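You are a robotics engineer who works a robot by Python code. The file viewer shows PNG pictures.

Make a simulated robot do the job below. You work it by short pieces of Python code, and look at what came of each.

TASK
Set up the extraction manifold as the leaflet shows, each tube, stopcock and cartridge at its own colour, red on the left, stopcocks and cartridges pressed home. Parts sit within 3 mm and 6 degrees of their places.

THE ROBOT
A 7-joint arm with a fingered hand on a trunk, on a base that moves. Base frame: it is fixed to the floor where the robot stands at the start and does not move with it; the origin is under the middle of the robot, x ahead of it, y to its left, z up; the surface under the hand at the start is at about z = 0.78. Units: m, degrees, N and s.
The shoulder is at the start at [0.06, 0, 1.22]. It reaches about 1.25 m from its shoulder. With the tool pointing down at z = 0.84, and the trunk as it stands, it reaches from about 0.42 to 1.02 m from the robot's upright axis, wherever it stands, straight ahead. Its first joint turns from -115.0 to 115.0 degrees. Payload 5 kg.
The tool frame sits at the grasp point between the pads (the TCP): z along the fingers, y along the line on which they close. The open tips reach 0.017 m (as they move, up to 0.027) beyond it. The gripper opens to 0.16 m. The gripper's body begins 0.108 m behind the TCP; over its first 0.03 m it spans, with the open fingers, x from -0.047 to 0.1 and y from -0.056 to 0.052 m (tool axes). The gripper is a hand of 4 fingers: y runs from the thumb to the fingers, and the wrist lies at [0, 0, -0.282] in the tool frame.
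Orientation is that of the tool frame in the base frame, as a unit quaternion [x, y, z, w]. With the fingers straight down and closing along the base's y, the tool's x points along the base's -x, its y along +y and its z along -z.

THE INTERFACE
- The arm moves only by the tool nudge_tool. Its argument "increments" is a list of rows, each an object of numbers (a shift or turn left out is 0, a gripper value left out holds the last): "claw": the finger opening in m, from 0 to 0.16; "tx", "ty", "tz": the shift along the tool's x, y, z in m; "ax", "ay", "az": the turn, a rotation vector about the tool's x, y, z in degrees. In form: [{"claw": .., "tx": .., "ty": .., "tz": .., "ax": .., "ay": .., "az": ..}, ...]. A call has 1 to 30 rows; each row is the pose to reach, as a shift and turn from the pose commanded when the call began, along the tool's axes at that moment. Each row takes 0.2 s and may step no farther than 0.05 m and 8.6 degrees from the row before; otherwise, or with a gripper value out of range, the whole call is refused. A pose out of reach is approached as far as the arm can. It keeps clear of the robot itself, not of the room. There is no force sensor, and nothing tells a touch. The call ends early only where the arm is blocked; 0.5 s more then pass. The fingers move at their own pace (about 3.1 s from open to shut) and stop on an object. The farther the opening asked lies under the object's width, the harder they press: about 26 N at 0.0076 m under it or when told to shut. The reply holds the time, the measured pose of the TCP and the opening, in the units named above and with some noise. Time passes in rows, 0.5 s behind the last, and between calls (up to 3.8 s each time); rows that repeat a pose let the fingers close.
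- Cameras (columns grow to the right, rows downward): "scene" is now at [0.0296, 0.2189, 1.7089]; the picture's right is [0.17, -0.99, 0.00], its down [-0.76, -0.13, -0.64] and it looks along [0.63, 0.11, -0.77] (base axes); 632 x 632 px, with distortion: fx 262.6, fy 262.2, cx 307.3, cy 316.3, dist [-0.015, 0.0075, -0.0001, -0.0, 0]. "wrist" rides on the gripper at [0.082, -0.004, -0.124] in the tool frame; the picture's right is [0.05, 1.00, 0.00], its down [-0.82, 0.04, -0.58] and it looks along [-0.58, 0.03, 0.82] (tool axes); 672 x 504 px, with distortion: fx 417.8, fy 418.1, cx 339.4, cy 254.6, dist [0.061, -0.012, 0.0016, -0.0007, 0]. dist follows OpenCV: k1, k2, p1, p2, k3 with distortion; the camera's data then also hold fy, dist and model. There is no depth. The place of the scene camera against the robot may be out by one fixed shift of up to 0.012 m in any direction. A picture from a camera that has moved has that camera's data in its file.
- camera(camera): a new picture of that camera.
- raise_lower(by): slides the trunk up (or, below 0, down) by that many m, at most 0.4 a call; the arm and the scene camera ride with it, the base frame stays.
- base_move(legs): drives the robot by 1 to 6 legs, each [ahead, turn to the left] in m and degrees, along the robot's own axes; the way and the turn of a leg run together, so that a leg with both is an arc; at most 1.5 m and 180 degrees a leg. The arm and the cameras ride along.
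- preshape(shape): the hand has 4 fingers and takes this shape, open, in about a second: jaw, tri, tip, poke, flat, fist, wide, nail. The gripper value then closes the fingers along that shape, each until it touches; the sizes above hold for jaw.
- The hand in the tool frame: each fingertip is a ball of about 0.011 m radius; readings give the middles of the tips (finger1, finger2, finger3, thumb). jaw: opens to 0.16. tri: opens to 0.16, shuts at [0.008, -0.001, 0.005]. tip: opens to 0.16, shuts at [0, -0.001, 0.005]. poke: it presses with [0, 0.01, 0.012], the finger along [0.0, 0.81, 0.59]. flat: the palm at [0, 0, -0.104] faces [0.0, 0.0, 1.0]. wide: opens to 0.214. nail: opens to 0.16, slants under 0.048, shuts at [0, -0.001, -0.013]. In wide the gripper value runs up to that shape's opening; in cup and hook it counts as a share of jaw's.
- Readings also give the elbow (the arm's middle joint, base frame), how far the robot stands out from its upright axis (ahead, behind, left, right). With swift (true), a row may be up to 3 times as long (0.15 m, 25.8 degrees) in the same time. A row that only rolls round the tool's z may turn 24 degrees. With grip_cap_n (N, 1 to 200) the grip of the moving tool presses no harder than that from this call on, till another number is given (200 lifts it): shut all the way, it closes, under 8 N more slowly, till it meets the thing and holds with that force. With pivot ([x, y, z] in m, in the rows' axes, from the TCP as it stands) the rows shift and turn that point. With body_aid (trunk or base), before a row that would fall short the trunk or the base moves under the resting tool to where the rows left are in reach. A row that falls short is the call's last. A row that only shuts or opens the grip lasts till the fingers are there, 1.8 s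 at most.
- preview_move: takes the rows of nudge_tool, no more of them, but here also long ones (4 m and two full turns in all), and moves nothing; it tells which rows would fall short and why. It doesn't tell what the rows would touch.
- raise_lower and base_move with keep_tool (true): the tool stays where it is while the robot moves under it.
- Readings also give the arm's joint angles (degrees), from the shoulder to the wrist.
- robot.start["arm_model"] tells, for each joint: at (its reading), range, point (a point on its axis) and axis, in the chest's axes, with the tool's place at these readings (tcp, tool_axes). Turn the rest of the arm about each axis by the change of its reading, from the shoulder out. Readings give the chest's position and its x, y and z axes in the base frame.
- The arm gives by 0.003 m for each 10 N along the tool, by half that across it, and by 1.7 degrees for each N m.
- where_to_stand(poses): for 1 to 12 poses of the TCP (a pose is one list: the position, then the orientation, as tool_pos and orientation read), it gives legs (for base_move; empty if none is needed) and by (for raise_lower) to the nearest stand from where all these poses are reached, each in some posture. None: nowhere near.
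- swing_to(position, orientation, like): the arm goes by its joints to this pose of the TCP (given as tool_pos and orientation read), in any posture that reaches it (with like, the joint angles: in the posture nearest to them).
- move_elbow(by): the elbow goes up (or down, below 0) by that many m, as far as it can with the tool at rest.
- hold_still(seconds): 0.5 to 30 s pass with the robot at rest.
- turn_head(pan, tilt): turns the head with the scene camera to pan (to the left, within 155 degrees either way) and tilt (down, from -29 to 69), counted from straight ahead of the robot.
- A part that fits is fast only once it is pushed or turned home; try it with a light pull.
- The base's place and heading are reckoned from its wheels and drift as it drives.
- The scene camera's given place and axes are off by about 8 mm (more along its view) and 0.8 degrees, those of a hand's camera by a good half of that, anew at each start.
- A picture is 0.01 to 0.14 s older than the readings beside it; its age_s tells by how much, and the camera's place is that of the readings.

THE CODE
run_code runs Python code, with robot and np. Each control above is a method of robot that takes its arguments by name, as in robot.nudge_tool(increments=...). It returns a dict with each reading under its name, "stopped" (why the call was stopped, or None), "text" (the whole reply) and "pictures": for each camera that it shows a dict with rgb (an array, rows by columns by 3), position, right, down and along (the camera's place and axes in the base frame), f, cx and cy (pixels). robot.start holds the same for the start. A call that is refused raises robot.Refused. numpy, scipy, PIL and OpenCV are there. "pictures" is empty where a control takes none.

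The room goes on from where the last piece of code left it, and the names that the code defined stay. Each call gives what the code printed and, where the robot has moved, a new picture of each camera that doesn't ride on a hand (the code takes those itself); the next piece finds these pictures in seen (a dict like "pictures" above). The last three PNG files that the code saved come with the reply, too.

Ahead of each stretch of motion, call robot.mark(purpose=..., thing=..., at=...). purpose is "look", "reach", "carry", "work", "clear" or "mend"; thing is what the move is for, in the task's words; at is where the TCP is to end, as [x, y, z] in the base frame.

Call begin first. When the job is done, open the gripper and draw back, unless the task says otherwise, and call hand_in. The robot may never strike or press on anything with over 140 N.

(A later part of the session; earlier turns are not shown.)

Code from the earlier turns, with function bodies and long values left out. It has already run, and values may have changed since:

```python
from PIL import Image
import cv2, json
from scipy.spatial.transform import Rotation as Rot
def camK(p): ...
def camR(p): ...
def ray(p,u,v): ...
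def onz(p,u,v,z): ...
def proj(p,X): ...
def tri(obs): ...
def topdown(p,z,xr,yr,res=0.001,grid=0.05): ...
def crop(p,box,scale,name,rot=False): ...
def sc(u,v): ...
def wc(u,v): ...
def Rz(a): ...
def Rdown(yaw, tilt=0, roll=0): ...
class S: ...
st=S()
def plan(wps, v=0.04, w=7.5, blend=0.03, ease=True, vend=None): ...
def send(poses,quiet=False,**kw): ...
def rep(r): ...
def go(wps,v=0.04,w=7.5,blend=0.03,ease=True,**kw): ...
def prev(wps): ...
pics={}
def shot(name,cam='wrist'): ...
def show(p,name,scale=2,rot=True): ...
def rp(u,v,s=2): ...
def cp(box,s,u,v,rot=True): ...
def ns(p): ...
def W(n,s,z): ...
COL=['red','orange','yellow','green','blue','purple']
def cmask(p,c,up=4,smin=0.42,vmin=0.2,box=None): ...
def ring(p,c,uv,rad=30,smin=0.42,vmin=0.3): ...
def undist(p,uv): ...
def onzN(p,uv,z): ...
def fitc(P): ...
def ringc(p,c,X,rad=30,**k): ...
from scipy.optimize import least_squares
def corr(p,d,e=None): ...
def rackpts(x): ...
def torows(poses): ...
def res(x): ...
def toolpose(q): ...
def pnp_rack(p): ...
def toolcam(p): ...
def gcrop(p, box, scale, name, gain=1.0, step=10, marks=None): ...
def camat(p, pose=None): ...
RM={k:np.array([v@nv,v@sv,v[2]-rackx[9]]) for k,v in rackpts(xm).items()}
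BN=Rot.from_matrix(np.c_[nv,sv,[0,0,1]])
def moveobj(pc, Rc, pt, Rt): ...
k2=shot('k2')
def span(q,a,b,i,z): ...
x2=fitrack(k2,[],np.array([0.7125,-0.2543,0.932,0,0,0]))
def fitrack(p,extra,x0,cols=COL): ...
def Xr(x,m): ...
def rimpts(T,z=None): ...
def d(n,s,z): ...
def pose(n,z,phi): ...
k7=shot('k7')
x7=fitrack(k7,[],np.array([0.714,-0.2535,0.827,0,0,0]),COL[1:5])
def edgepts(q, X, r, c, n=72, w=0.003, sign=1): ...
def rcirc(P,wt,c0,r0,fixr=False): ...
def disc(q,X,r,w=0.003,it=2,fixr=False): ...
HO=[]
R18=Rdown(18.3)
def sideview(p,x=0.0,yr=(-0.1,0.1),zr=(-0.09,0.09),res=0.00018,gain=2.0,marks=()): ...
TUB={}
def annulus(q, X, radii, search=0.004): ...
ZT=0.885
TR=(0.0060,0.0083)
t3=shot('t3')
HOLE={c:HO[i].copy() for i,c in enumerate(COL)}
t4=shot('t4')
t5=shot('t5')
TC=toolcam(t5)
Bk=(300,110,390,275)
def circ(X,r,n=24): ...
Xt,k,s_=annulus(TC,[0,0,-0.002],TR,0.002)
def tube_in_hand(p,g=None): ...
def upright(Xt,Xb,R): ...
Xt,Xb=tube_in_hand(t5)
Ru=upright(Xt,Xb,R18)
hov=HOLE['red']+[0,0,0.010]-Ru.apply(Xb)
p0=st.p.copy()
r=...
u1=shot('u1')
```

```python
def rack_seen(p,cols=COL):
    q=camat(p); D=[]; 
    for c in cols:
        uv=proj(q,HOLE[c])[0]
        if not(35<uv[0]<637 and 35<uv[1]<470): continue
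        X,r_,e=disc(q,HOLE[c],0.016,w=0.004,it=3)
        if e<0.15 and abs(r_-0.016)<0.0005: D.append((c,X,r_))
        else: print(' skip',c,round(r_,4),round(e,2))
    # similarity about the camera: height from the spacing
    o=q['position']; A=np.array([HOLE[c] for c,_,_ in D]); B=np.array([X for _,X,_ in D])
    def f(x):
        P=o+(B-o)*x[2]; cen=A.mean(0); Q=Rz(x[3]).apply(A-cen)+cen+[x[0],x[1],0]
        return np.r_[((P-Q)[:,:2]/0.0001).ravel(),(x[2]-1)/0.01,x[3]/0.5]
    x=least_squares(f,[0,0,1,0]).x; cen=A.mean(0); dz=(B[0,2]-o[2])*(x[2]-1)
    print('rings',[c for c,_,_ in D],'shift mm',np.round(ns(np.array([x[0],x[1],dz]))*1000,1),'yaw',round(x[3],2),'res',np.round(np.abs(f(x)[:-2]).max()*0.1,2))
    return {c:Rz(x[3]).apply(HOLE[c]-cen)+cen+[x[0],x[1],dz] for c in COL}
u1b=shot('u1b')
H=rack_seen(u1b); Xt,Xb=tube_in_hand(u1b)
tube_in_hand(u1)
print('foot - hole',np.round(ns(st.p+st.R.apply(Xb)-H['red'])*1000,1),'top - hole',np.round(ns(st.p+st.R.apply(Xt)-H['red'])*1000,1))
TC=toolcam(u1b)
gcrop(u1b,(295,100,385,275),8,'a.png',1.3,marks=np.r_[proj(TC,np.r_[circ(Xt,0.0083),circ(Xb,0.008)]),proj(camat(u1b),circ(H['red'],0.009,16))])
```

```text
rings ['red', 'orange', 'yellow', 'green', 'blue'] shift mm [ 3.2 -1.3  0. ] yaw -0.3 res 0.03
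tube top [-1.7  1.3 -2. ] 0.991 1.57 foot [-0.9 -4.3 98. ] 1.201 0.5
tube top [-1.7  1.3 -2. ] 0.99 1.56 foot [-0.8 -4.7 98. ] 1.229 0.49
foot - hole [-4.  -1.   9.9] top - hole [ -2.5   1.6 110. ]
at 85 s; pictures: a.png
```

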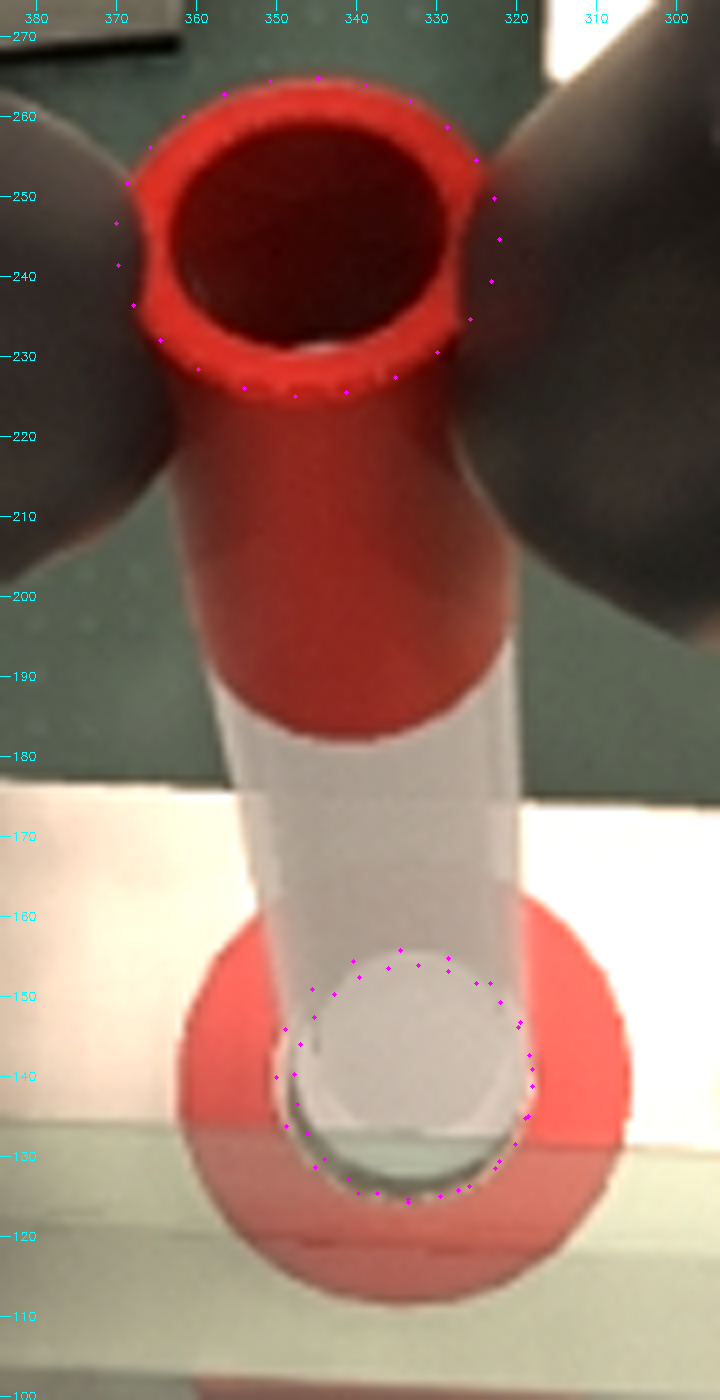

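```python
from scipy.ndimage import gaussian_filter
def arcfit(q,X,arcs,search=0.003,step=0.0001):
    # arcs: (radius, dz, from deg, to deg, sign); grey-level step across each arc, signed (+1: brighter inside) or unsigned (0)
    g=gaussian_filter(q['rgb'].astype(np.float32).mean(2),0.5)
    gs=np.arange(-search,search+1e-9,step); A,B=np.meshgrid(gs,gs,indexing='ij'); C=np.stack([A.ravel(),B.ravel(),0*A.ravel()],1)
    tot=np.zeros(len(C))
    for r,dz,a0,a1,sg in arcs:
        a=np.radians(np.linspace(a0,a1,max(8,int((a1-a0)/8)))); e=np.stack([np.cos(a),np.sin(a),0*a],1); v=[]
        for rr in (r-0.0004,r+0.0004):
            P=(np.array(X)+[0,0,dz]+C[:,None]+rr*e[None]).reshape(-1,3); uv=proj(q,P).astype(np.float32)
            v.append(cv2.remap(g,uv[:,0].reshape(len(C),-1),uv[:,1].reshape(len(C),-1),cv2.INTER_LINEAR))
        dv=v[0]-v[1]; dv=dv*sg if sg else np.abs(dv)
        tot+=np.clip(dv,-6,12).mean(1)
    i=tot.argmax(); return np.array(X)+C[i],tot[i]
def tube_in_hand(p,g=None,zt=-0.0028):
    TC=toolcam(p)
    Xt,k,s_=annulus(TC,[0,0,zt],TR,0.0025)
    Xb,s2=arcfit(TC,[0,-0.002,zt+0.1] if g is None else g,[(0.0063,-0.003,70,290,1)],0.005 if g is None else 0.002,0.00015)
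    print('tube top',np.round(Xt*1000,1),round(k,3),round(s_,2),'foot',np.round(Xb*1000,1),round(s2,2))
    return Xt,Xb
tube_in_hand(t5)
Xt,Xb=tube_in_hand(u1b)
print('foot - hole',np.round(ns(st.p+st.R.apply(Xb)-H['red'])*1000,1))
Ru=upright(Xt,Xb,st.R)
tp=H['red']+[0,0,0.0035]-Ru.apply(Xb)
go([(tp,Ru,None)],v=0.005,ease=False)
u2=shot('u2'); H=rack_seen(u2); Xt,Xb=tube_in_hand(u2,Xb)
print('foot - hole',np.round(ns(st.p+st.R.apply(Xb)-H['red'])*1000,1),'top - hole',np.round(ns(st.p+st.R.apply(Xt)-H['red'])*1000,1))
TC=toolcam(u2)
gcrop(u2,(295,100,385,275),8,'a.png',1.3,marks=np.r_[proj(TC,np.r_[circ(Xt,0.0083),circ(Xb-[0,0,0.003],0.0063)]),proj(camat(u2),circ(H['red'],0.009,16))])
```

```text
tube top [-0.1  1.1 -2.8] 0.975 1.59 foot [-1.  -2.4 97.2] 5.67
tube top [-1.2  1.3 -2.8] 0.984 1.57 foot [-2.2 -4.5 97.2] 6.2
foot - hole [-2.7 -1.2 10.7]
t 86.4 pos [0.7237, 0.0725, 0.9611] err mm [-3.7  0.5  0.8] deg [-0.28 -0.1   0.12] w 0.0113 j [24.7, 25.8, 9.2, 132.5, -3.2, 23.5, -104.3]
rings ['red', 'orange', 'yellow', 'green'] shift mm [ 3.2 -0.2  0.1] yaw -0.44 res 0.01
tube top [-0.9  0.9 -2.8] 0.983 1.66 foot [-2.2 -2.6 97.2] 5.55
foot - hole [0.  0.8 3.5] top - hole [ -0.3  -1.5 103.6]
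at 86 s; pictures: scene, a.png
```

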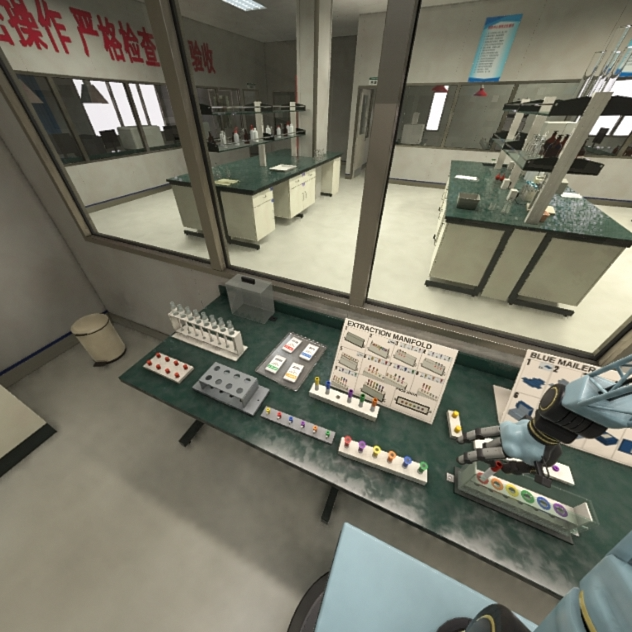

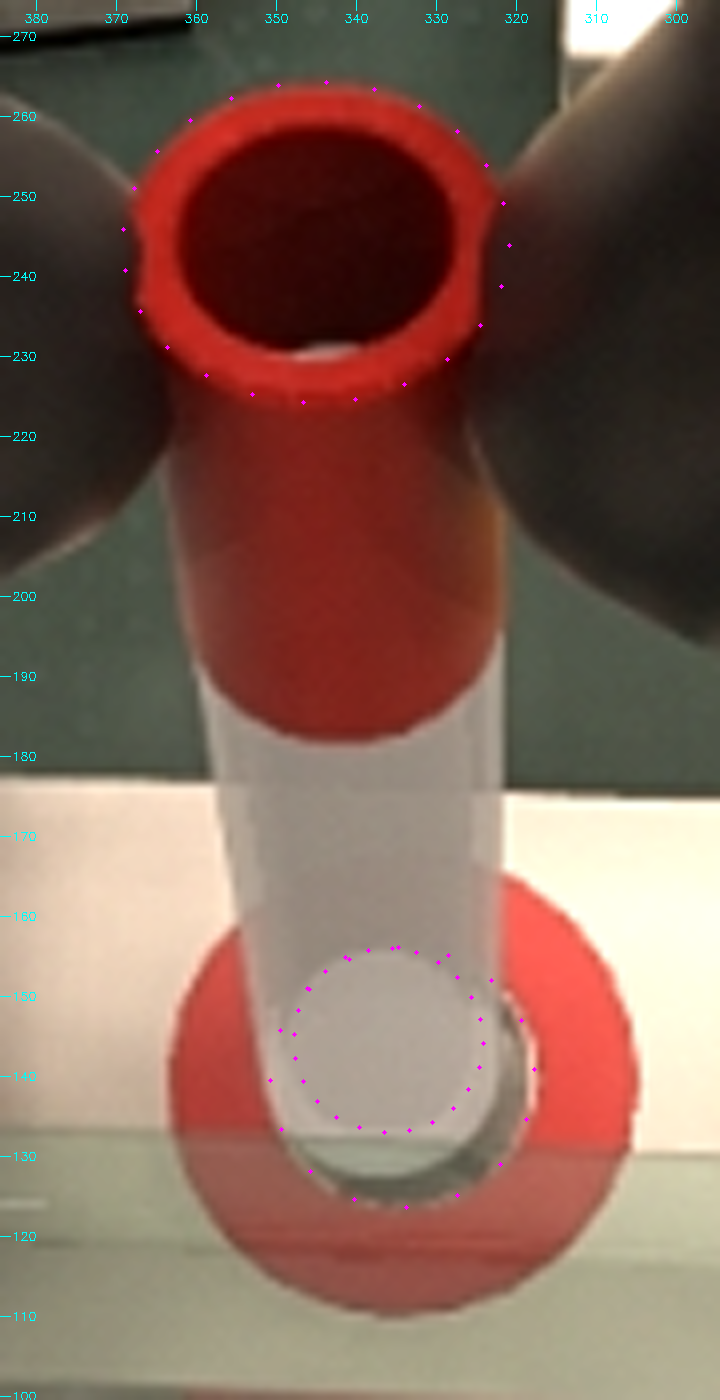

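```python
for i in range(2):
    u3=shot('u3'); H=rack_seen(u3); Xt,Xb=tube_in_hand(u3,Xb)
    e=st.p+st.R.apply(Xb)-H['red']; print('foot - hole',np.round(ns(e)*1000,1))
p1=st.p-e*[1,1,0]
et=(p1+st.R.apply(Xt)-H['red'])*[1,1,0]
send([(p1+[0,0,-0.002],st.R,None),(p1+[0,0,-0.006],st.R,None),(p1+[0,0,-0.012]-0.3*et,st.R,None),(p1+[0,0,-0.02]-0.7*et,st.R,None),(p1+[0,0,-0.027]-et,st.R,None)])
u4=shot('u4'); H=rack_seen(u4,COL[1:]); Xt,Xb=tube_in_hand(u4,Xb)
print('foot - hole',np.round(ns(st.p+st.R.apply(Xb)-H['red'])*1000,1),'top - hole',np.round(ns(st.p+st.R.apply(Xt)-H['red'])*1000,1))
show(u4,'a.png')
```

```text
rings ['red', 'orange', 'yellow', 'green'] shift mm [ 3.2 -0.2  0.1] yaw -0.45 res 0.02
tube top [-0.9  0.9 -2.8] 0.981 1.69 foot [-2.3 -3.1 97.2] 5.73
foot - hole [0.1 0.3 3.5]
rings ['red', 'orange', 'yellow', 'green'] shift mm [ 3.2 -0.2  0.1] yaw -0.44 res 0.02
tube top [-0.9  0.9 -2.8] 0.981 1.7 foot [-2.2 -2.5 97.2] 5.86
foot - hole [-0.   0.8  3.5]
t 87.7 pos [0.7235, 0.073, 0.9327] err mm [-3.6 -0.5 -0.6] deg [-0.28 -0.1   0.12] w 0.0113 j [23.8, 29.1, 8.4, 132.5, -4.0, 20.1, -103.4]
rings ['orange', 'yellow', 'green'] shift mm [ 2.6 -0.7  0.1] yaw -0.45 res 0.02
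tube top [-0.9  1.  -2.8] 0.978 1.62 foot [-1.8 -4.2 97.2] 5.31
foot - hole [  0.3   1.1 -23.5] top - hole [ 0.4  0.6 76.6]
at 88 s; pictures: scene, a.png
```

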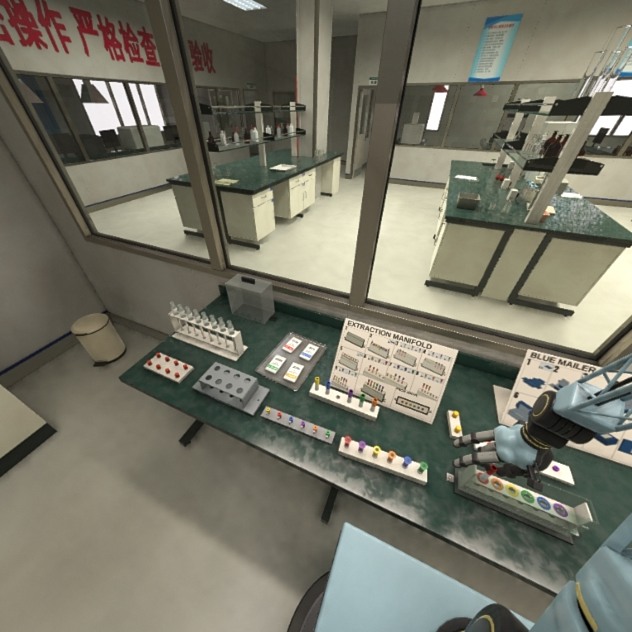

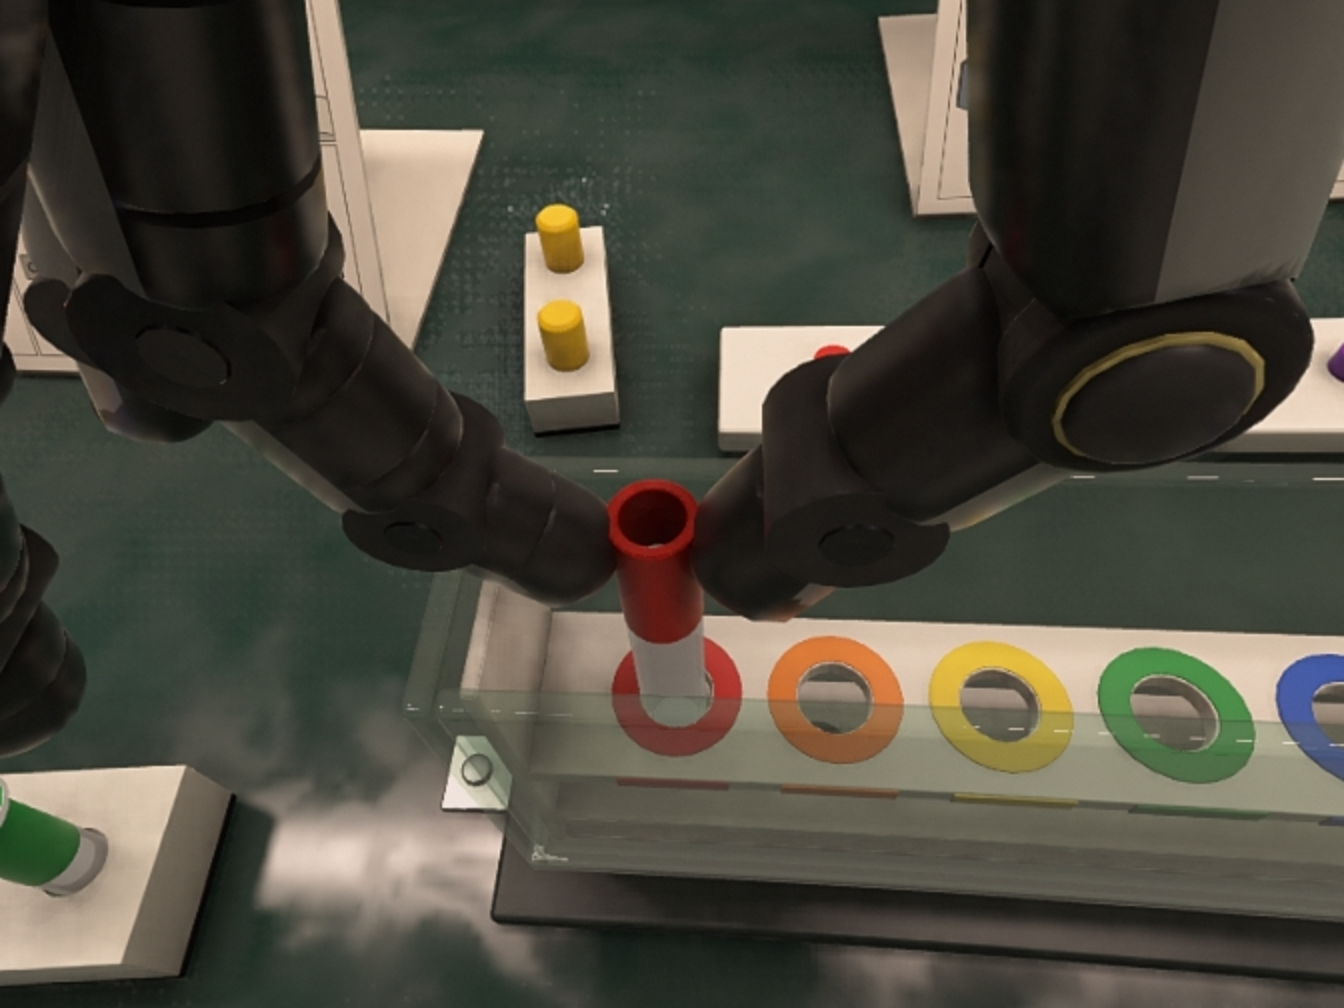

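```python
def on_rack_plane(p,x,uv,axis,val):
    q=camat(p); o,d_=ray(q,*uv); R=BN*Rot.from_rotvec(x[3:]); o=R.inv().apply(o-W(*x[:3])); d_=R.inv().apply(d_)
    return o+d_*(val-o[axis])/d_[axis]
Bf=(512,10,672,110);Bg=(0,35,160,135)
print('lower plate corner',on_rack_plane(k2,x2,cp(Bg,9,1160,308),1,-0.129),on_rack_plane(k2,x2,cp(Bf,9,62,535),1,0.129))
print('bottom plate corner',on_rack_plane(k2,x2,cp(Bg,9,945,412),1,-0.129),on_rack_plane(k2,x2,cp(Bf,9,312,600),1,0.129))
print('ring z',RM['red'],RM['toLf'])
for c,uv in [('yellow',(567,868)),('green',(768,855)),('blue',(975,845))]:
    print(c,on_rack_plane(k7,x7,rp(*uv),0,0.0))
gcrop(k7,(180,30,460,130),5,'a.png',1.5)
gcrop(u4,(290,110,450,290),7,'b.png',1.6)
print(ns(st.p),np.degrees((R18.inv()*st.R).as_rotvec()))
```

```text
lower plate corner [-0.02089404 -0.129       0.0205775 ] [-0.02120026  0.129       0.02019546]
bottom plate corner [-0.02093695 -0.129       0.00210124] [-0.02102438  0.129       0.0018102 ]
ring z [5.13194648e-18 9.52893409e-02 6.09554322e-02] [-0.02178486  0.1328336   0.1086342 ]
yellow [0.         0.01921513 0.01505694]
green [ 0.         -0.01942757  0.01541213]
blue [ 0.         -0.05845348  0.01537876]
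[ 0.7134 -0.1585  0.9333] [-3.28640224e+00  5.70428728e-01 -1.87204441e-03]
at 88 s; pictures: a.png, b.png
```

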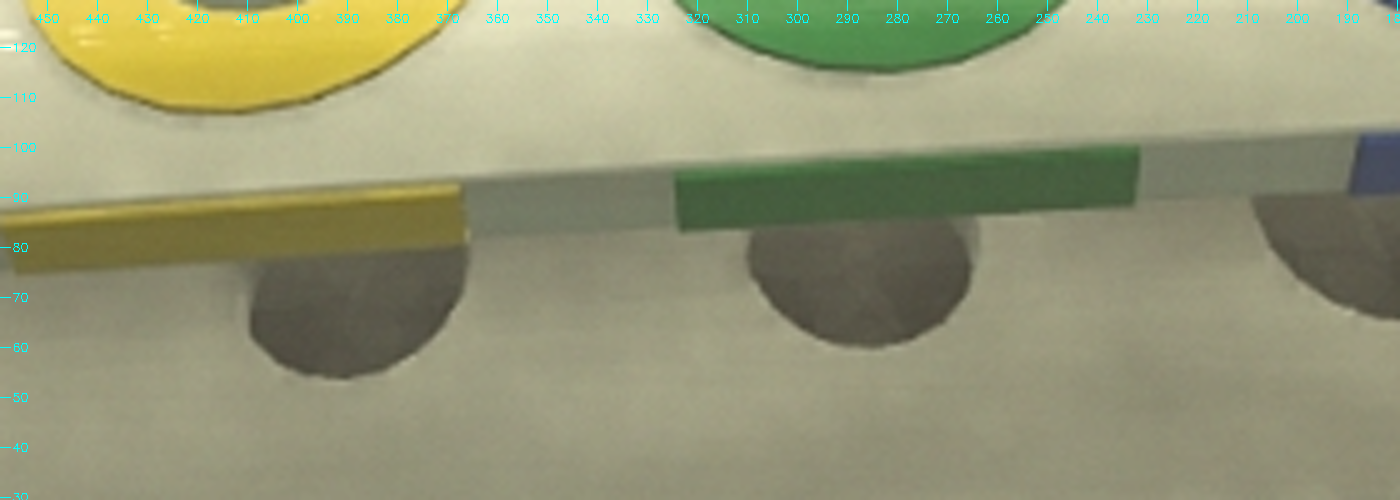

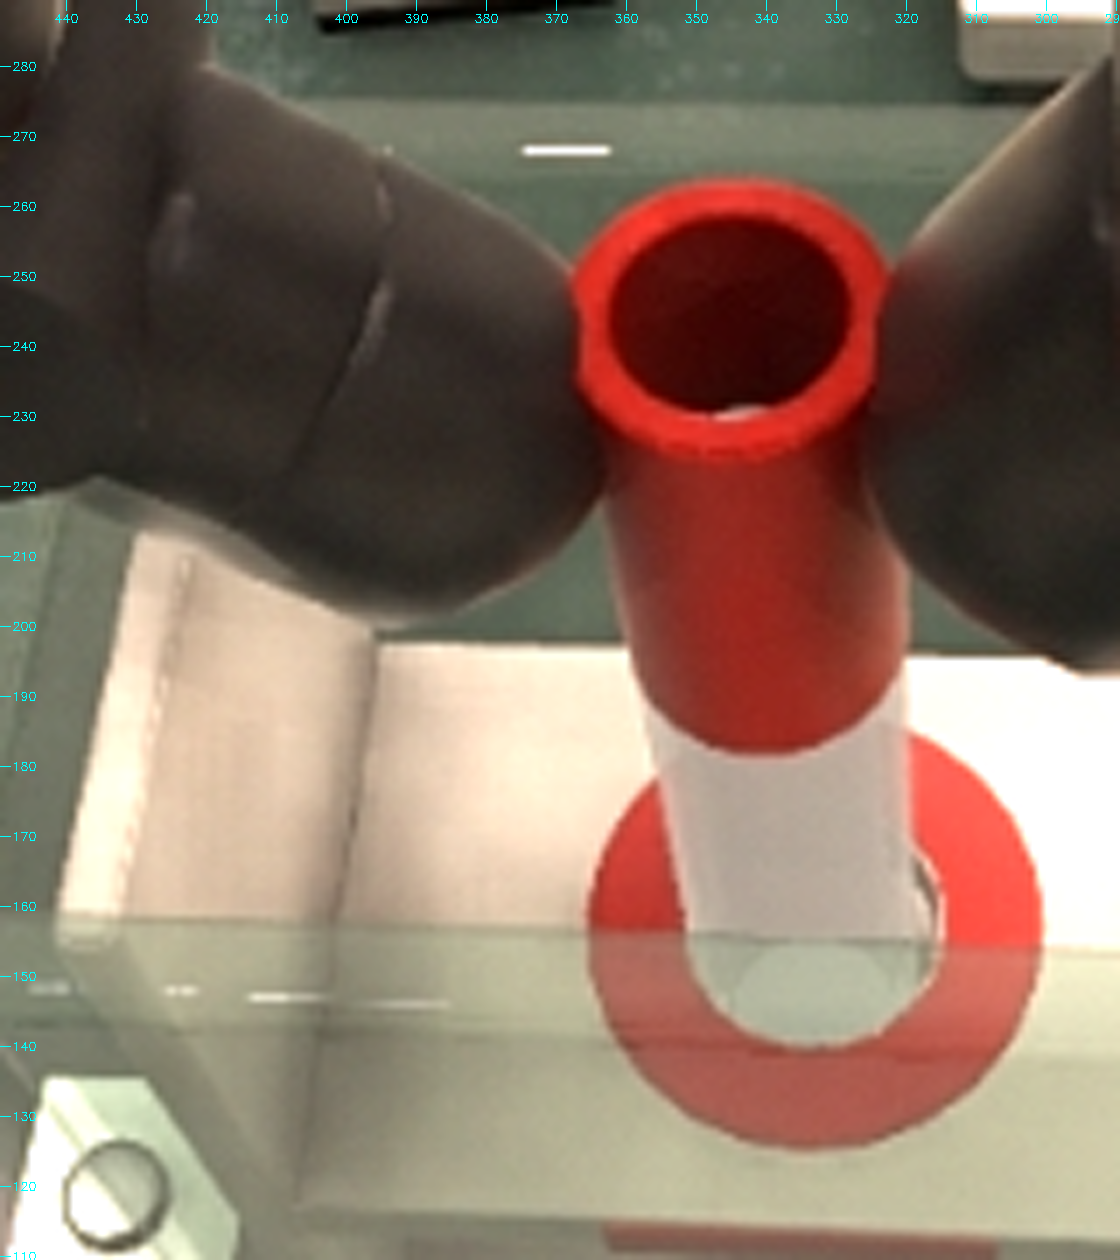

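```python
p1=st.p+W(-0.0003,-0.0009,0)
send([(p1+[0,0,-0.007],st.R,None),(p1+[0,0,-0.013],st.R,None),(p1+[0,0,-0.017],st.R,None),(p1+[0,0,-0.0205],st.R,None)])
u5=shot('u5'); H=rack_seen(u5,COL[1:]); Xt2,k,s_=annulus(toolcam(u5),Xt,TR,0.004)
print('top in hand',np.round(Xt2*1000,1),k,'top - hole',np.round(ns(st.p+st.R.apply(Xt2)-H['red'])*1000,1))
show(u5,'a.png')
if np.linalg.norm(Xt2-Xt)<0.001:
    robot.mark(purpose='clear',thing='red tube',at=list(st.p+[0,0,0.04]))
    p1=st.p.copy()
    r=send([(p1+[0,0,0.0005],st.R,0.017),(p1+[0,0,0.002],st.R,0.0215),(p1+[0,0,0.006],st.R,0.022),(p1+[0,0,0.02],st.R,0.022),(p1+[0,0,0.04],st.R,0.022)])
    u6=shot('u6'); show(u6,'b.png')
```

```text
t 88.9 pos [0.726, 0.0722, 0.9107] err mm [-1.1 -0.4 -2.1] deg [-0.28 -0.1   0.12] w 0.0113 j [23.4, 31.7, 7.8, 132.3, -4.7, 17.7, -103.0]
rings ['orange', 'yellow', 'green'] shift mm [ 1.8 -0.8  0.5] yaw -0.43 res 0.02
top in hand [-0.9  1.  -2.8] 0.9778743284051328 top - hole [ 0.9 -0.2 55.7]
t 90.8 pos [0.7248, 0.0732, 0.9523] err mm [-2.3  0.6 -0.5] deg [-0.07  0.05  0.12] w 0.0204 j [25.4, 26.8, 9.9, 132.4, -3.8, 22.7, -103.8]
at 91 s; pictures: scene, a.png, b.png
```

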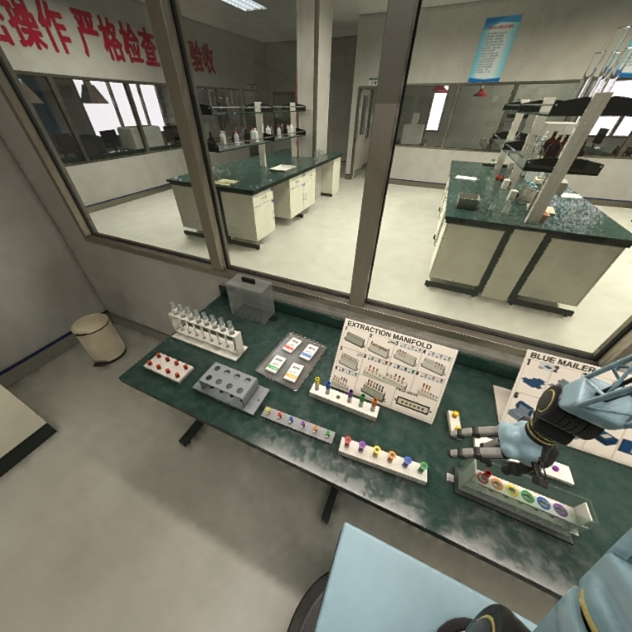

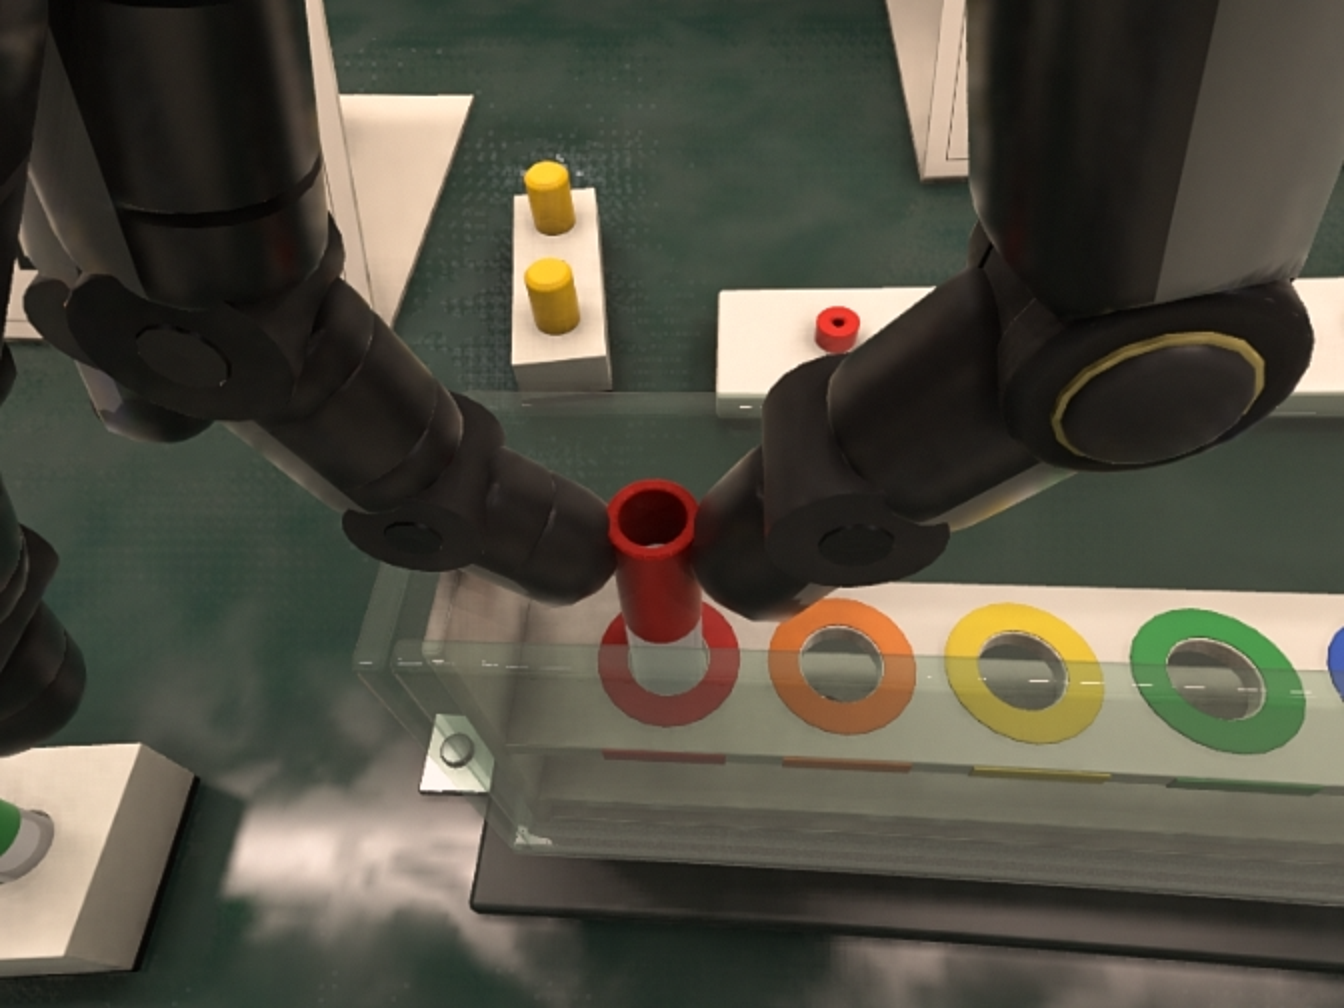

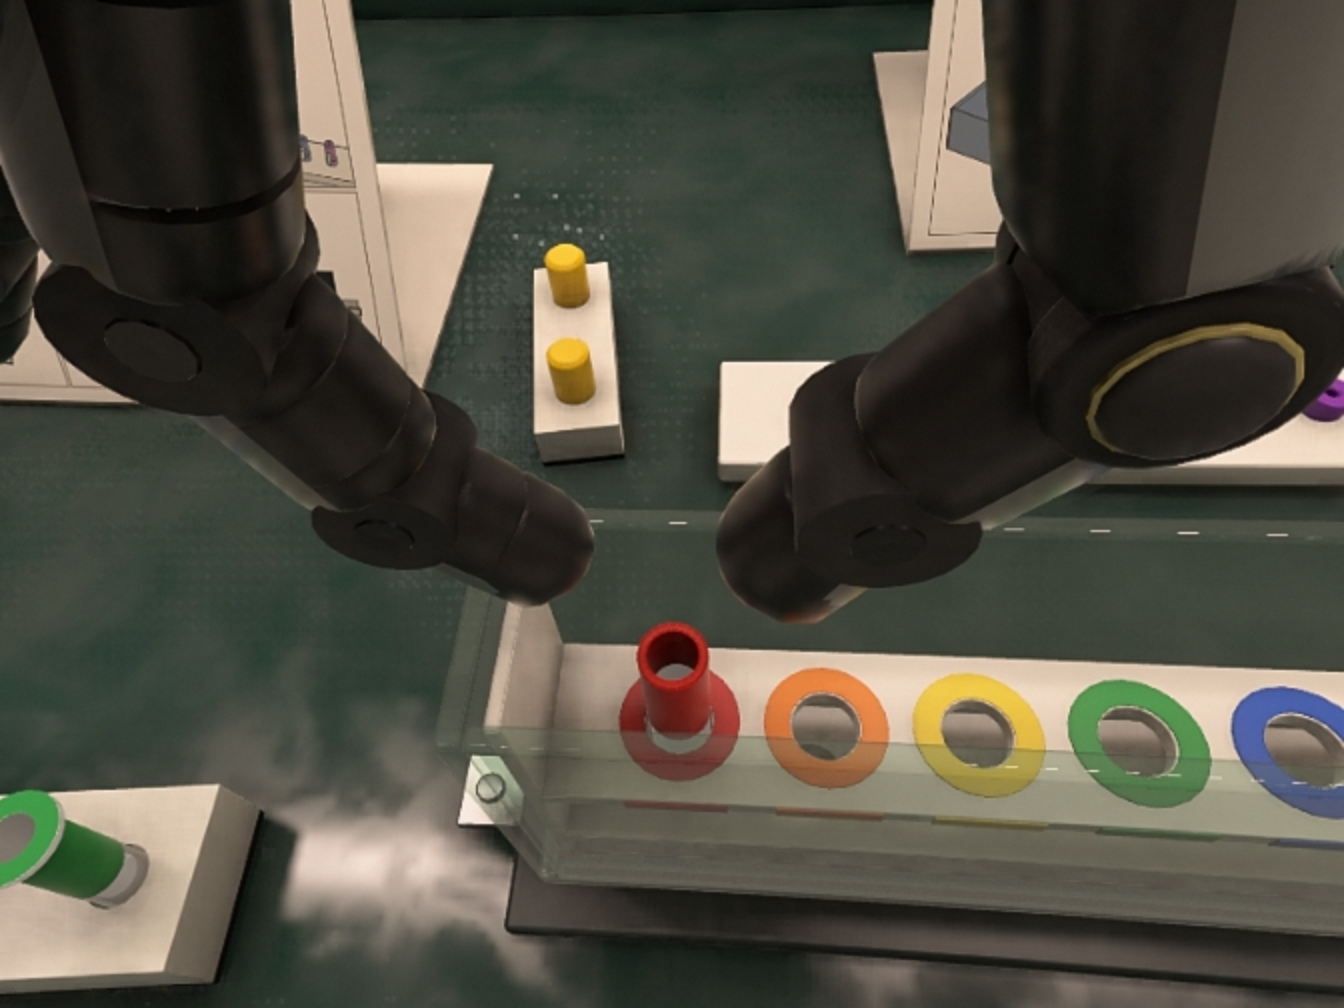

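```python
def tube_seated(p,c,H):
    q=camat(p); best=None
    for h in np.arange(0.036,0.066,0.006):
        X,k,s_=annulus(q,H[c]+[0,0,h],TR,0.0025)
        if best is None or s_>best[2]: best=(X,k,s_)
    X,k,s_=best; o=q['position']; X=o+(X-o)*(0.983/k)
    o,d_=ray(q,*proj(q,X)[0]); t=((H[c]-o)[:2]@d_[:2])/(d_[:2]@d_[:2]); V=o+t*d_
    print(c,'top - hole (by size)',np.round(ns(X-H[c])*1000,1),'(if upright)',np.round(ns(V-H[c])*1000,1),round(s_,2))
H=rack_seen(u6,COL[1:]); tube_seated(u6,'red',H)
TUB['orange']=W(0.8357,0.193,ZT)
OPEN=0.0218
def pick_tube(c):
    robot.mark(purpose='reach',thing=c+' tube',at=list(TUB[c]+[0,0,-0.002]))
    hov=TUB[c]+[0,0,0.032]
    go([(st.p+W(0.015,0.05,0.03),R18,OPEN),(hov+W(-0.01,-0.05,0.04),R18,OPEN),(hov,R18,OPEN,0.03)],v=0.048,blend=0.04)
    p=shot('pt_'+c); X,k,s_=annulus(camat(p),TUB[c],TR,0.005); print('tube',ns(X),round(k,3),round(s_,2))
    assert s_>1.0 and abs(k-1)<0.04
    tgt=X+[0,0,-0.002]
    send([(tgt+[0,0,0.021],R18,None),(tgt+[0,0,0.009],R18,None),(tgt+[0,0,0.002],R18,None),(tgt,R18,None)])
    r=send([(st.p,st.R,0.008)],grip_cap_n=12); print(r['fingertips'])
    return shot('pg_'+c)
p=pick_tube('orange'); show(p,'a.png')
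```

```text
rings ['orange', 'yellow', 'green'] shift mm [ 2.4 -1.3 -0.5] yaw -0.48 res 0.02
red top - hole (by size) [-0.5 -0.3 41.5] (if upright) [ 0.  -0.3 40.3] 1.66
t 93.4 pos [0.7325, 0.4428, 0.9157] err mm [-0.3 -2.8 -1.3] deg [-0.24  0.08  0.  ] w 0.0204 j [-15.9, 39.6, 8.4, 111.6, -11.0, 29.7, -58.6]
tube [0.8338 0.1979 0.885 ] 1.002 1.48
t 94.7 pos [0.7291, 0.4489, 0.8819] err mm [-0.4 -0.8 -1.1] deg [0.11 0.02 0.  ] w 0.0204 j [-16.8, 42.9, 7.8, 111.3, -11.7, 26.6, -57.7]
t 95.8 pos [0.7288, 0.4493, 0.8819] err mm [-0.7 -0.4 -1.1] deg [0.09 0.13 0.  ] w 0.0134 j [-16.8, 42.9, 7.8, 111.3, -11.6, 26.7, -57.7]
[[0.0299, 0.1139, -0.0064], [0.0007, 0.0154, 0.0063], [-0.0296, 0.1138, -0.0073], [-0.0001, -0.0171, 0.0036]]
at 96 s; pictures: scene, a.png
```

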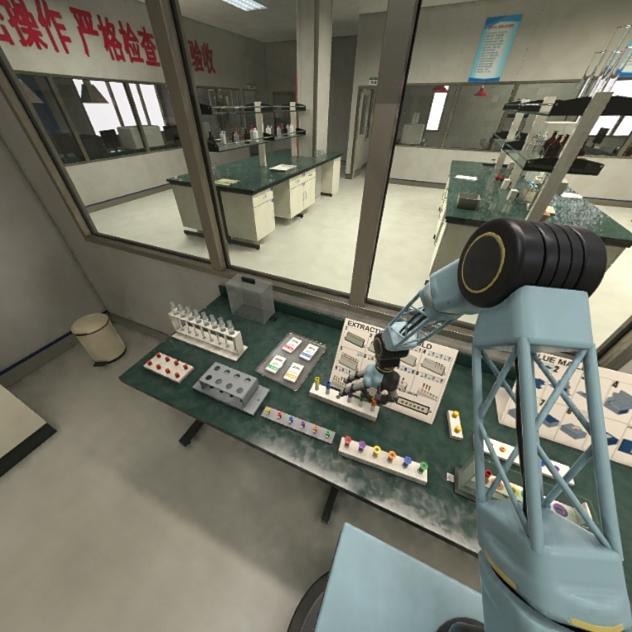

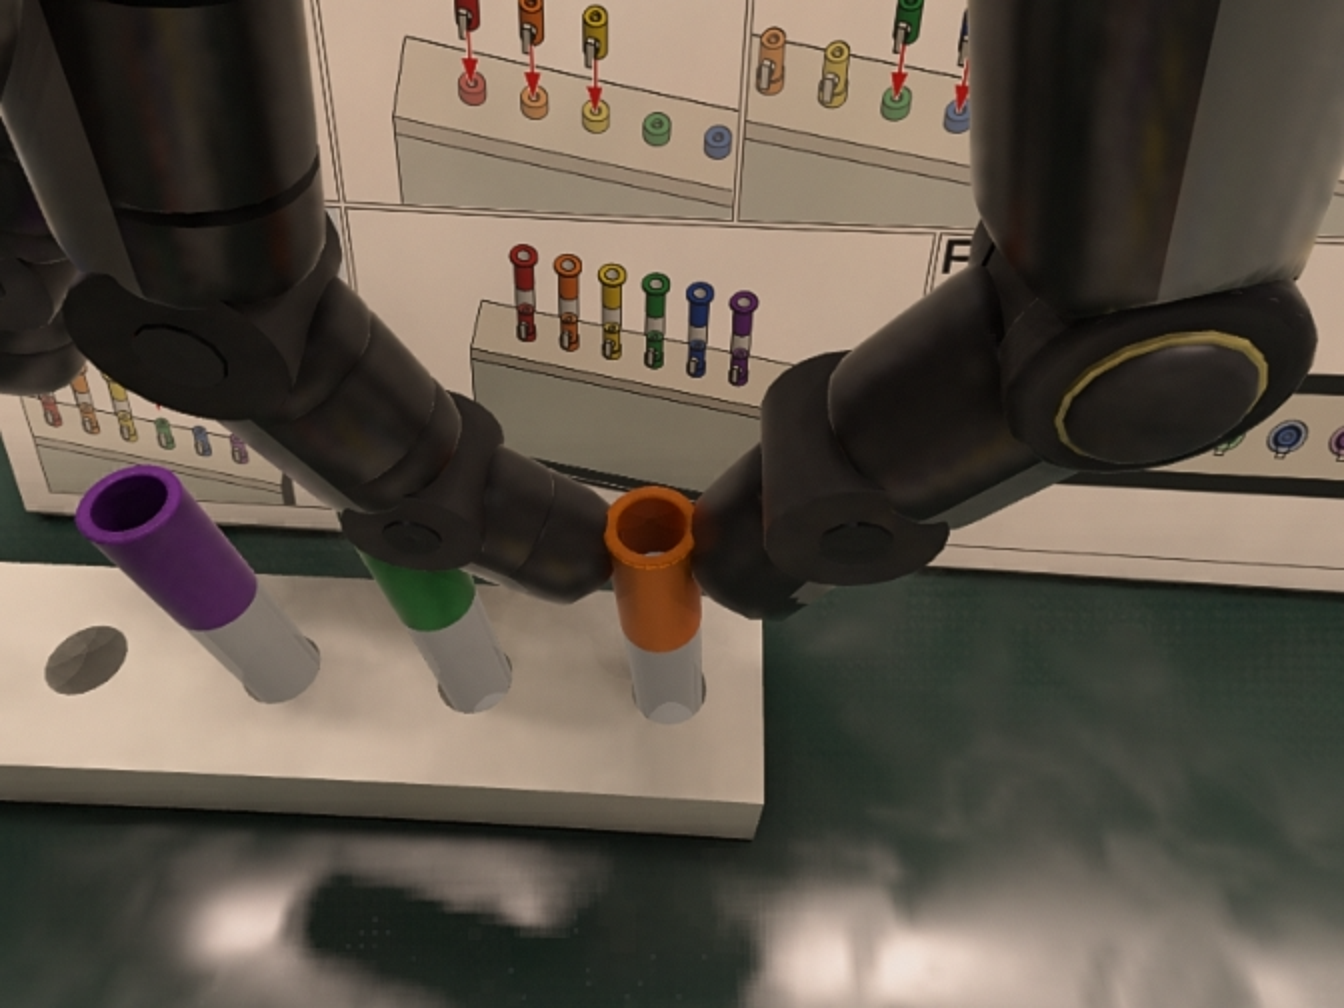

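```python
def settled(name,fn,tol=0.00025,nmax=5):
    prev_=None
    for i in range(nmax):
        p=shot(name); v=fn(p)
        if prev_ is not None and np.linalg.norm(v-prev_)<tol: break
        prev_=v
    return p,v
import io,contextlib
def quiet(f,*a,**k):
    with contextlib.redirect_stdout(io.StringIO()): return f(*a,**k)
Rtube=R18*Rot.from_rotvec(np.radians([-3,0.3,0]))
Xb0=np.array([-0.001,-0.003,0.0975]); HOFF=W(0.002,-0.0007,0)
def carry_tube(c):
    hov=HOLE[c]+HOFF+[0,0,0.008]-Rtube.apply(Xb0)
    robot.mark(purpose='carry',thing=c+' tube',at=list(hov-[0,0,0.052]))
    p0=st.p.copy()
    r=go([(p0+[0,0,0.04],R18,None,0.025),(p0+W(-0.012,0,0.125),R18,None),(W(0.72,-0.07,1.036),Rtube,None),(hov*[1,1,0]+[0,0,1.036],Rtube,None),(hov,Rtube,None,0.025)],v=0.048,blend=0.025)
    print(r['fingertips'])
def tube_err(c,name,g=None):
    free=[k for k in COL if COL.index(k)>=COL.index(c)] if COL.index(c)<3 else COL
    out={}
    def fn(p):
        out['H']=quiet(rack_seen,p,free); return out['H'][c]
    p,_=settled(name,fn); H=rack_seen(p,free); Xt,Xb=tube_in_hand(p,g)
    print('foot - hole',np.round(ns(st.p+st.R.apply(Xb)-H[c])*1000,1),'top - hole',np.round(ns(st.p+st.R.apply(Xt)-H[c])*1000,1))
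    TC=toolcam(p)
    im=gcrop(p,(285,100,395,275),5,None,1.3,marks=np.r_[proj(TC,np.r_[circ(Xt,0.0083),circ(Xb-[0,0,0.003],0.0063)]),proj(camat(p),circ(H[c],0.016,24))])
    return H,Xt,Xb,im
carry_tube('orange')
H,Xt,Xb,im=tube_err('orange','u_o1'); Image.fromarray(im).save('a.png'); show(pics['u_o1'],'b.png')
```

```text
t 99.5 pos [0.7355, 0.0366, 0.9647] err mm [-3.   1.4 -0.3] deg [-0.07  0.13  0.01] w 0.0134 j [27.5, 25.8, 7.6, 130.8, -1.5, 25.1, -110.1]
[[0.0304, 0.0952, 0.0043], [0.0007, 0.0154, 0.0063], [-0.0305, 0.0947, 0.0041], [0.0003, -0.0186, 0.003]]
rings ['orange', 'yellow', 'green', 'blue', 'purple'] shift mm [ 1.5 -1.9 -0.2] yaw -0.29 res 0.05
tube top [ 0.4  1.2 -2.8] 0.994 1.7 foot [-0.5 -4.  97.2] 5.25
foot - hole [-0.4  0.2  8.4] top - hole [ -0.8   0.2 108.6]
at 99 s; pictures: scene, a.png, b.png
```

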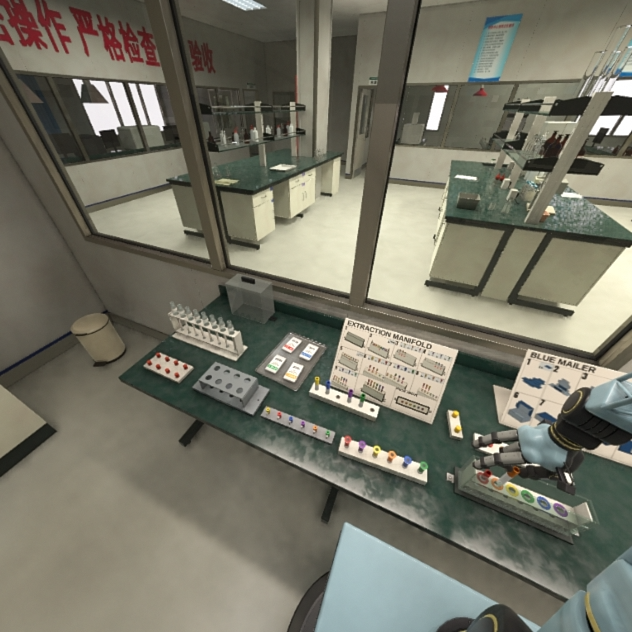

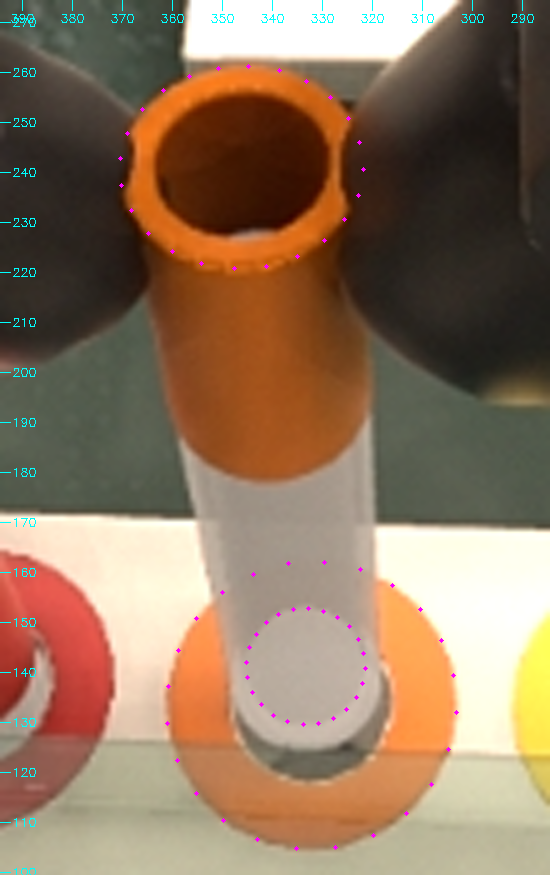

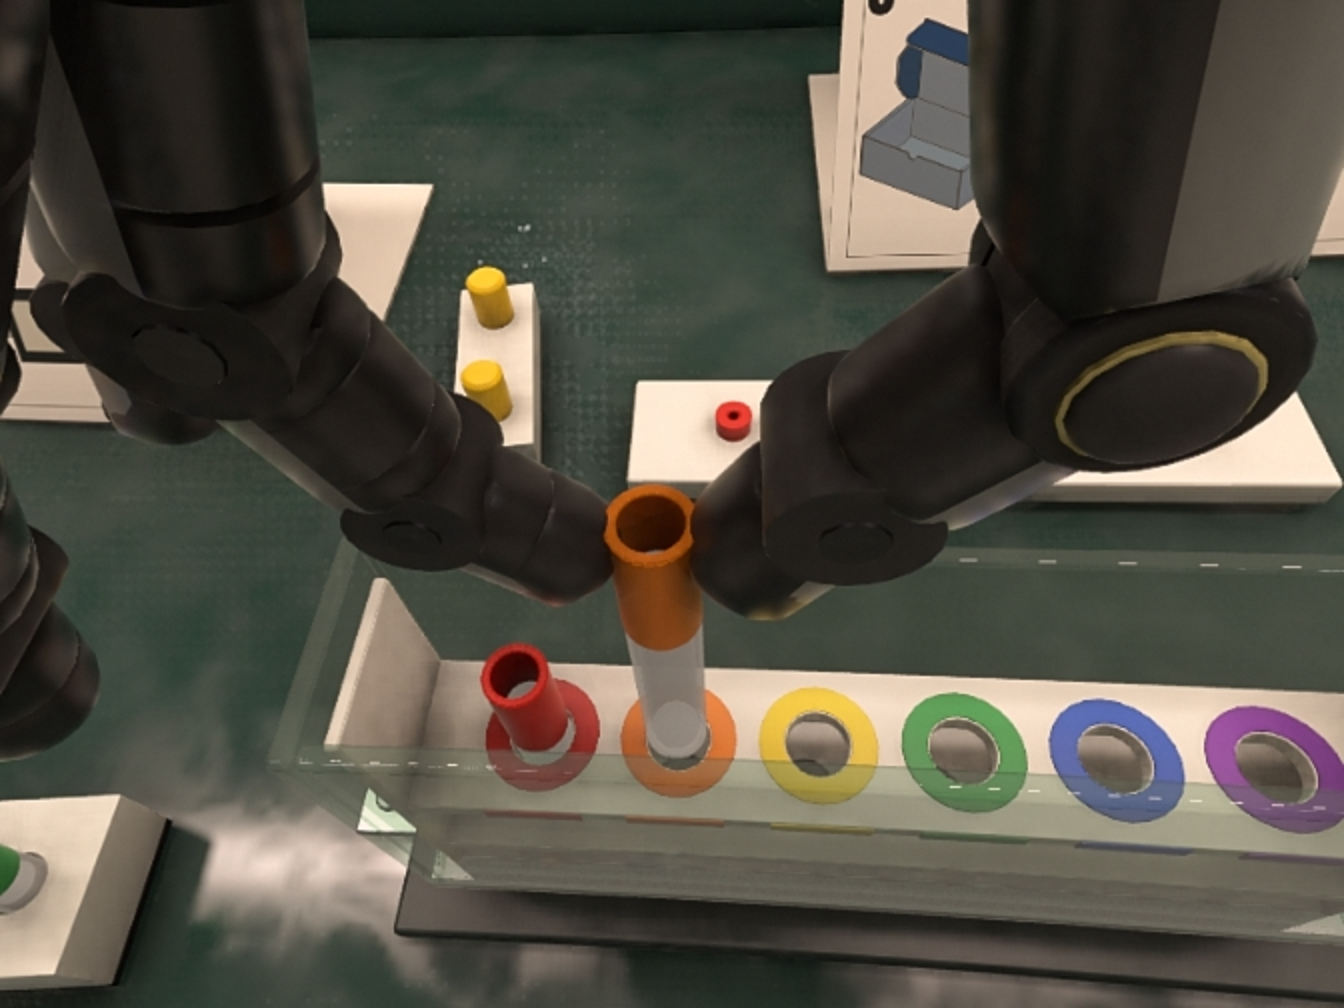

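```python
e=st.p+st.R.apply(Xb)-H['orange']; p1=st.p-e*[1,1,0]
et=(p1+st.R.apply(Xt)-H['orange'])*[1,1,0]
z0=-e[2]
send([(p1+[0,0,z0+0.004],st.R,None),(p1+[0,0,z0+0.0005],st.R,None),(p1+[0,0,z0-0.004],st.R,None),(p1+[0,0,z0-0.012]-0.5*et,st.R,None)])
r=send([(p1+[0,0,z0-0.018]-et,st.R,None),(p1+[0,0,z0-0.024]-et,st.R,None),(p1+[0,0,z0-0.028]-et,st.R,None)],grip_cap_n=4); print(r['fingertips'])
H,Xt,Xb,im=tube_err('orange','u_o2',Xb); Image.fromarray(im).save('a.png'); show(pics['u_o2'],'b.png')
```

```text
t 100.6 pos [0.7386, 0.0355, 0.9428] err mm [-0.5  0.4 -1.8] deg [-0.09  0.25  0.01] w 0.0135 j [27.3, 28.4, 7.2, 130.7, -2.0, 22.6, -109.8]
t 101.7 pos [0.7368, 0.0357, 0.9272] err mm [-2.5  0.5 -1.4] deg [-0.07  0.13  0.01] w 0.012 j [27.1, 30.2, 7.0, 130.7, -2.4, 20.8, -109.5]
[[0.0304, 0.0986, 0.003], [0.0007, 0.0154, 0.0063], [-0.0307, 0.0987, 0.003], [-0.0005, -0.0191, 0.0041]]
rings ['orange', 'yellow', 'green', 'blue'] shift mm [ 1.5 -1.1 -0.4] yaw -0.26 res 0.02
tube top [ 1.   0.8 -2.8] 0.993 1.79 foot [-0.7 -3.3 97.2] 4.42
foot - hole [  0.7  -0.1 -27.8] top - hole [-0.4 -1.2 72.3]
at 102 s; pictures: scene, a.png, b.png
```

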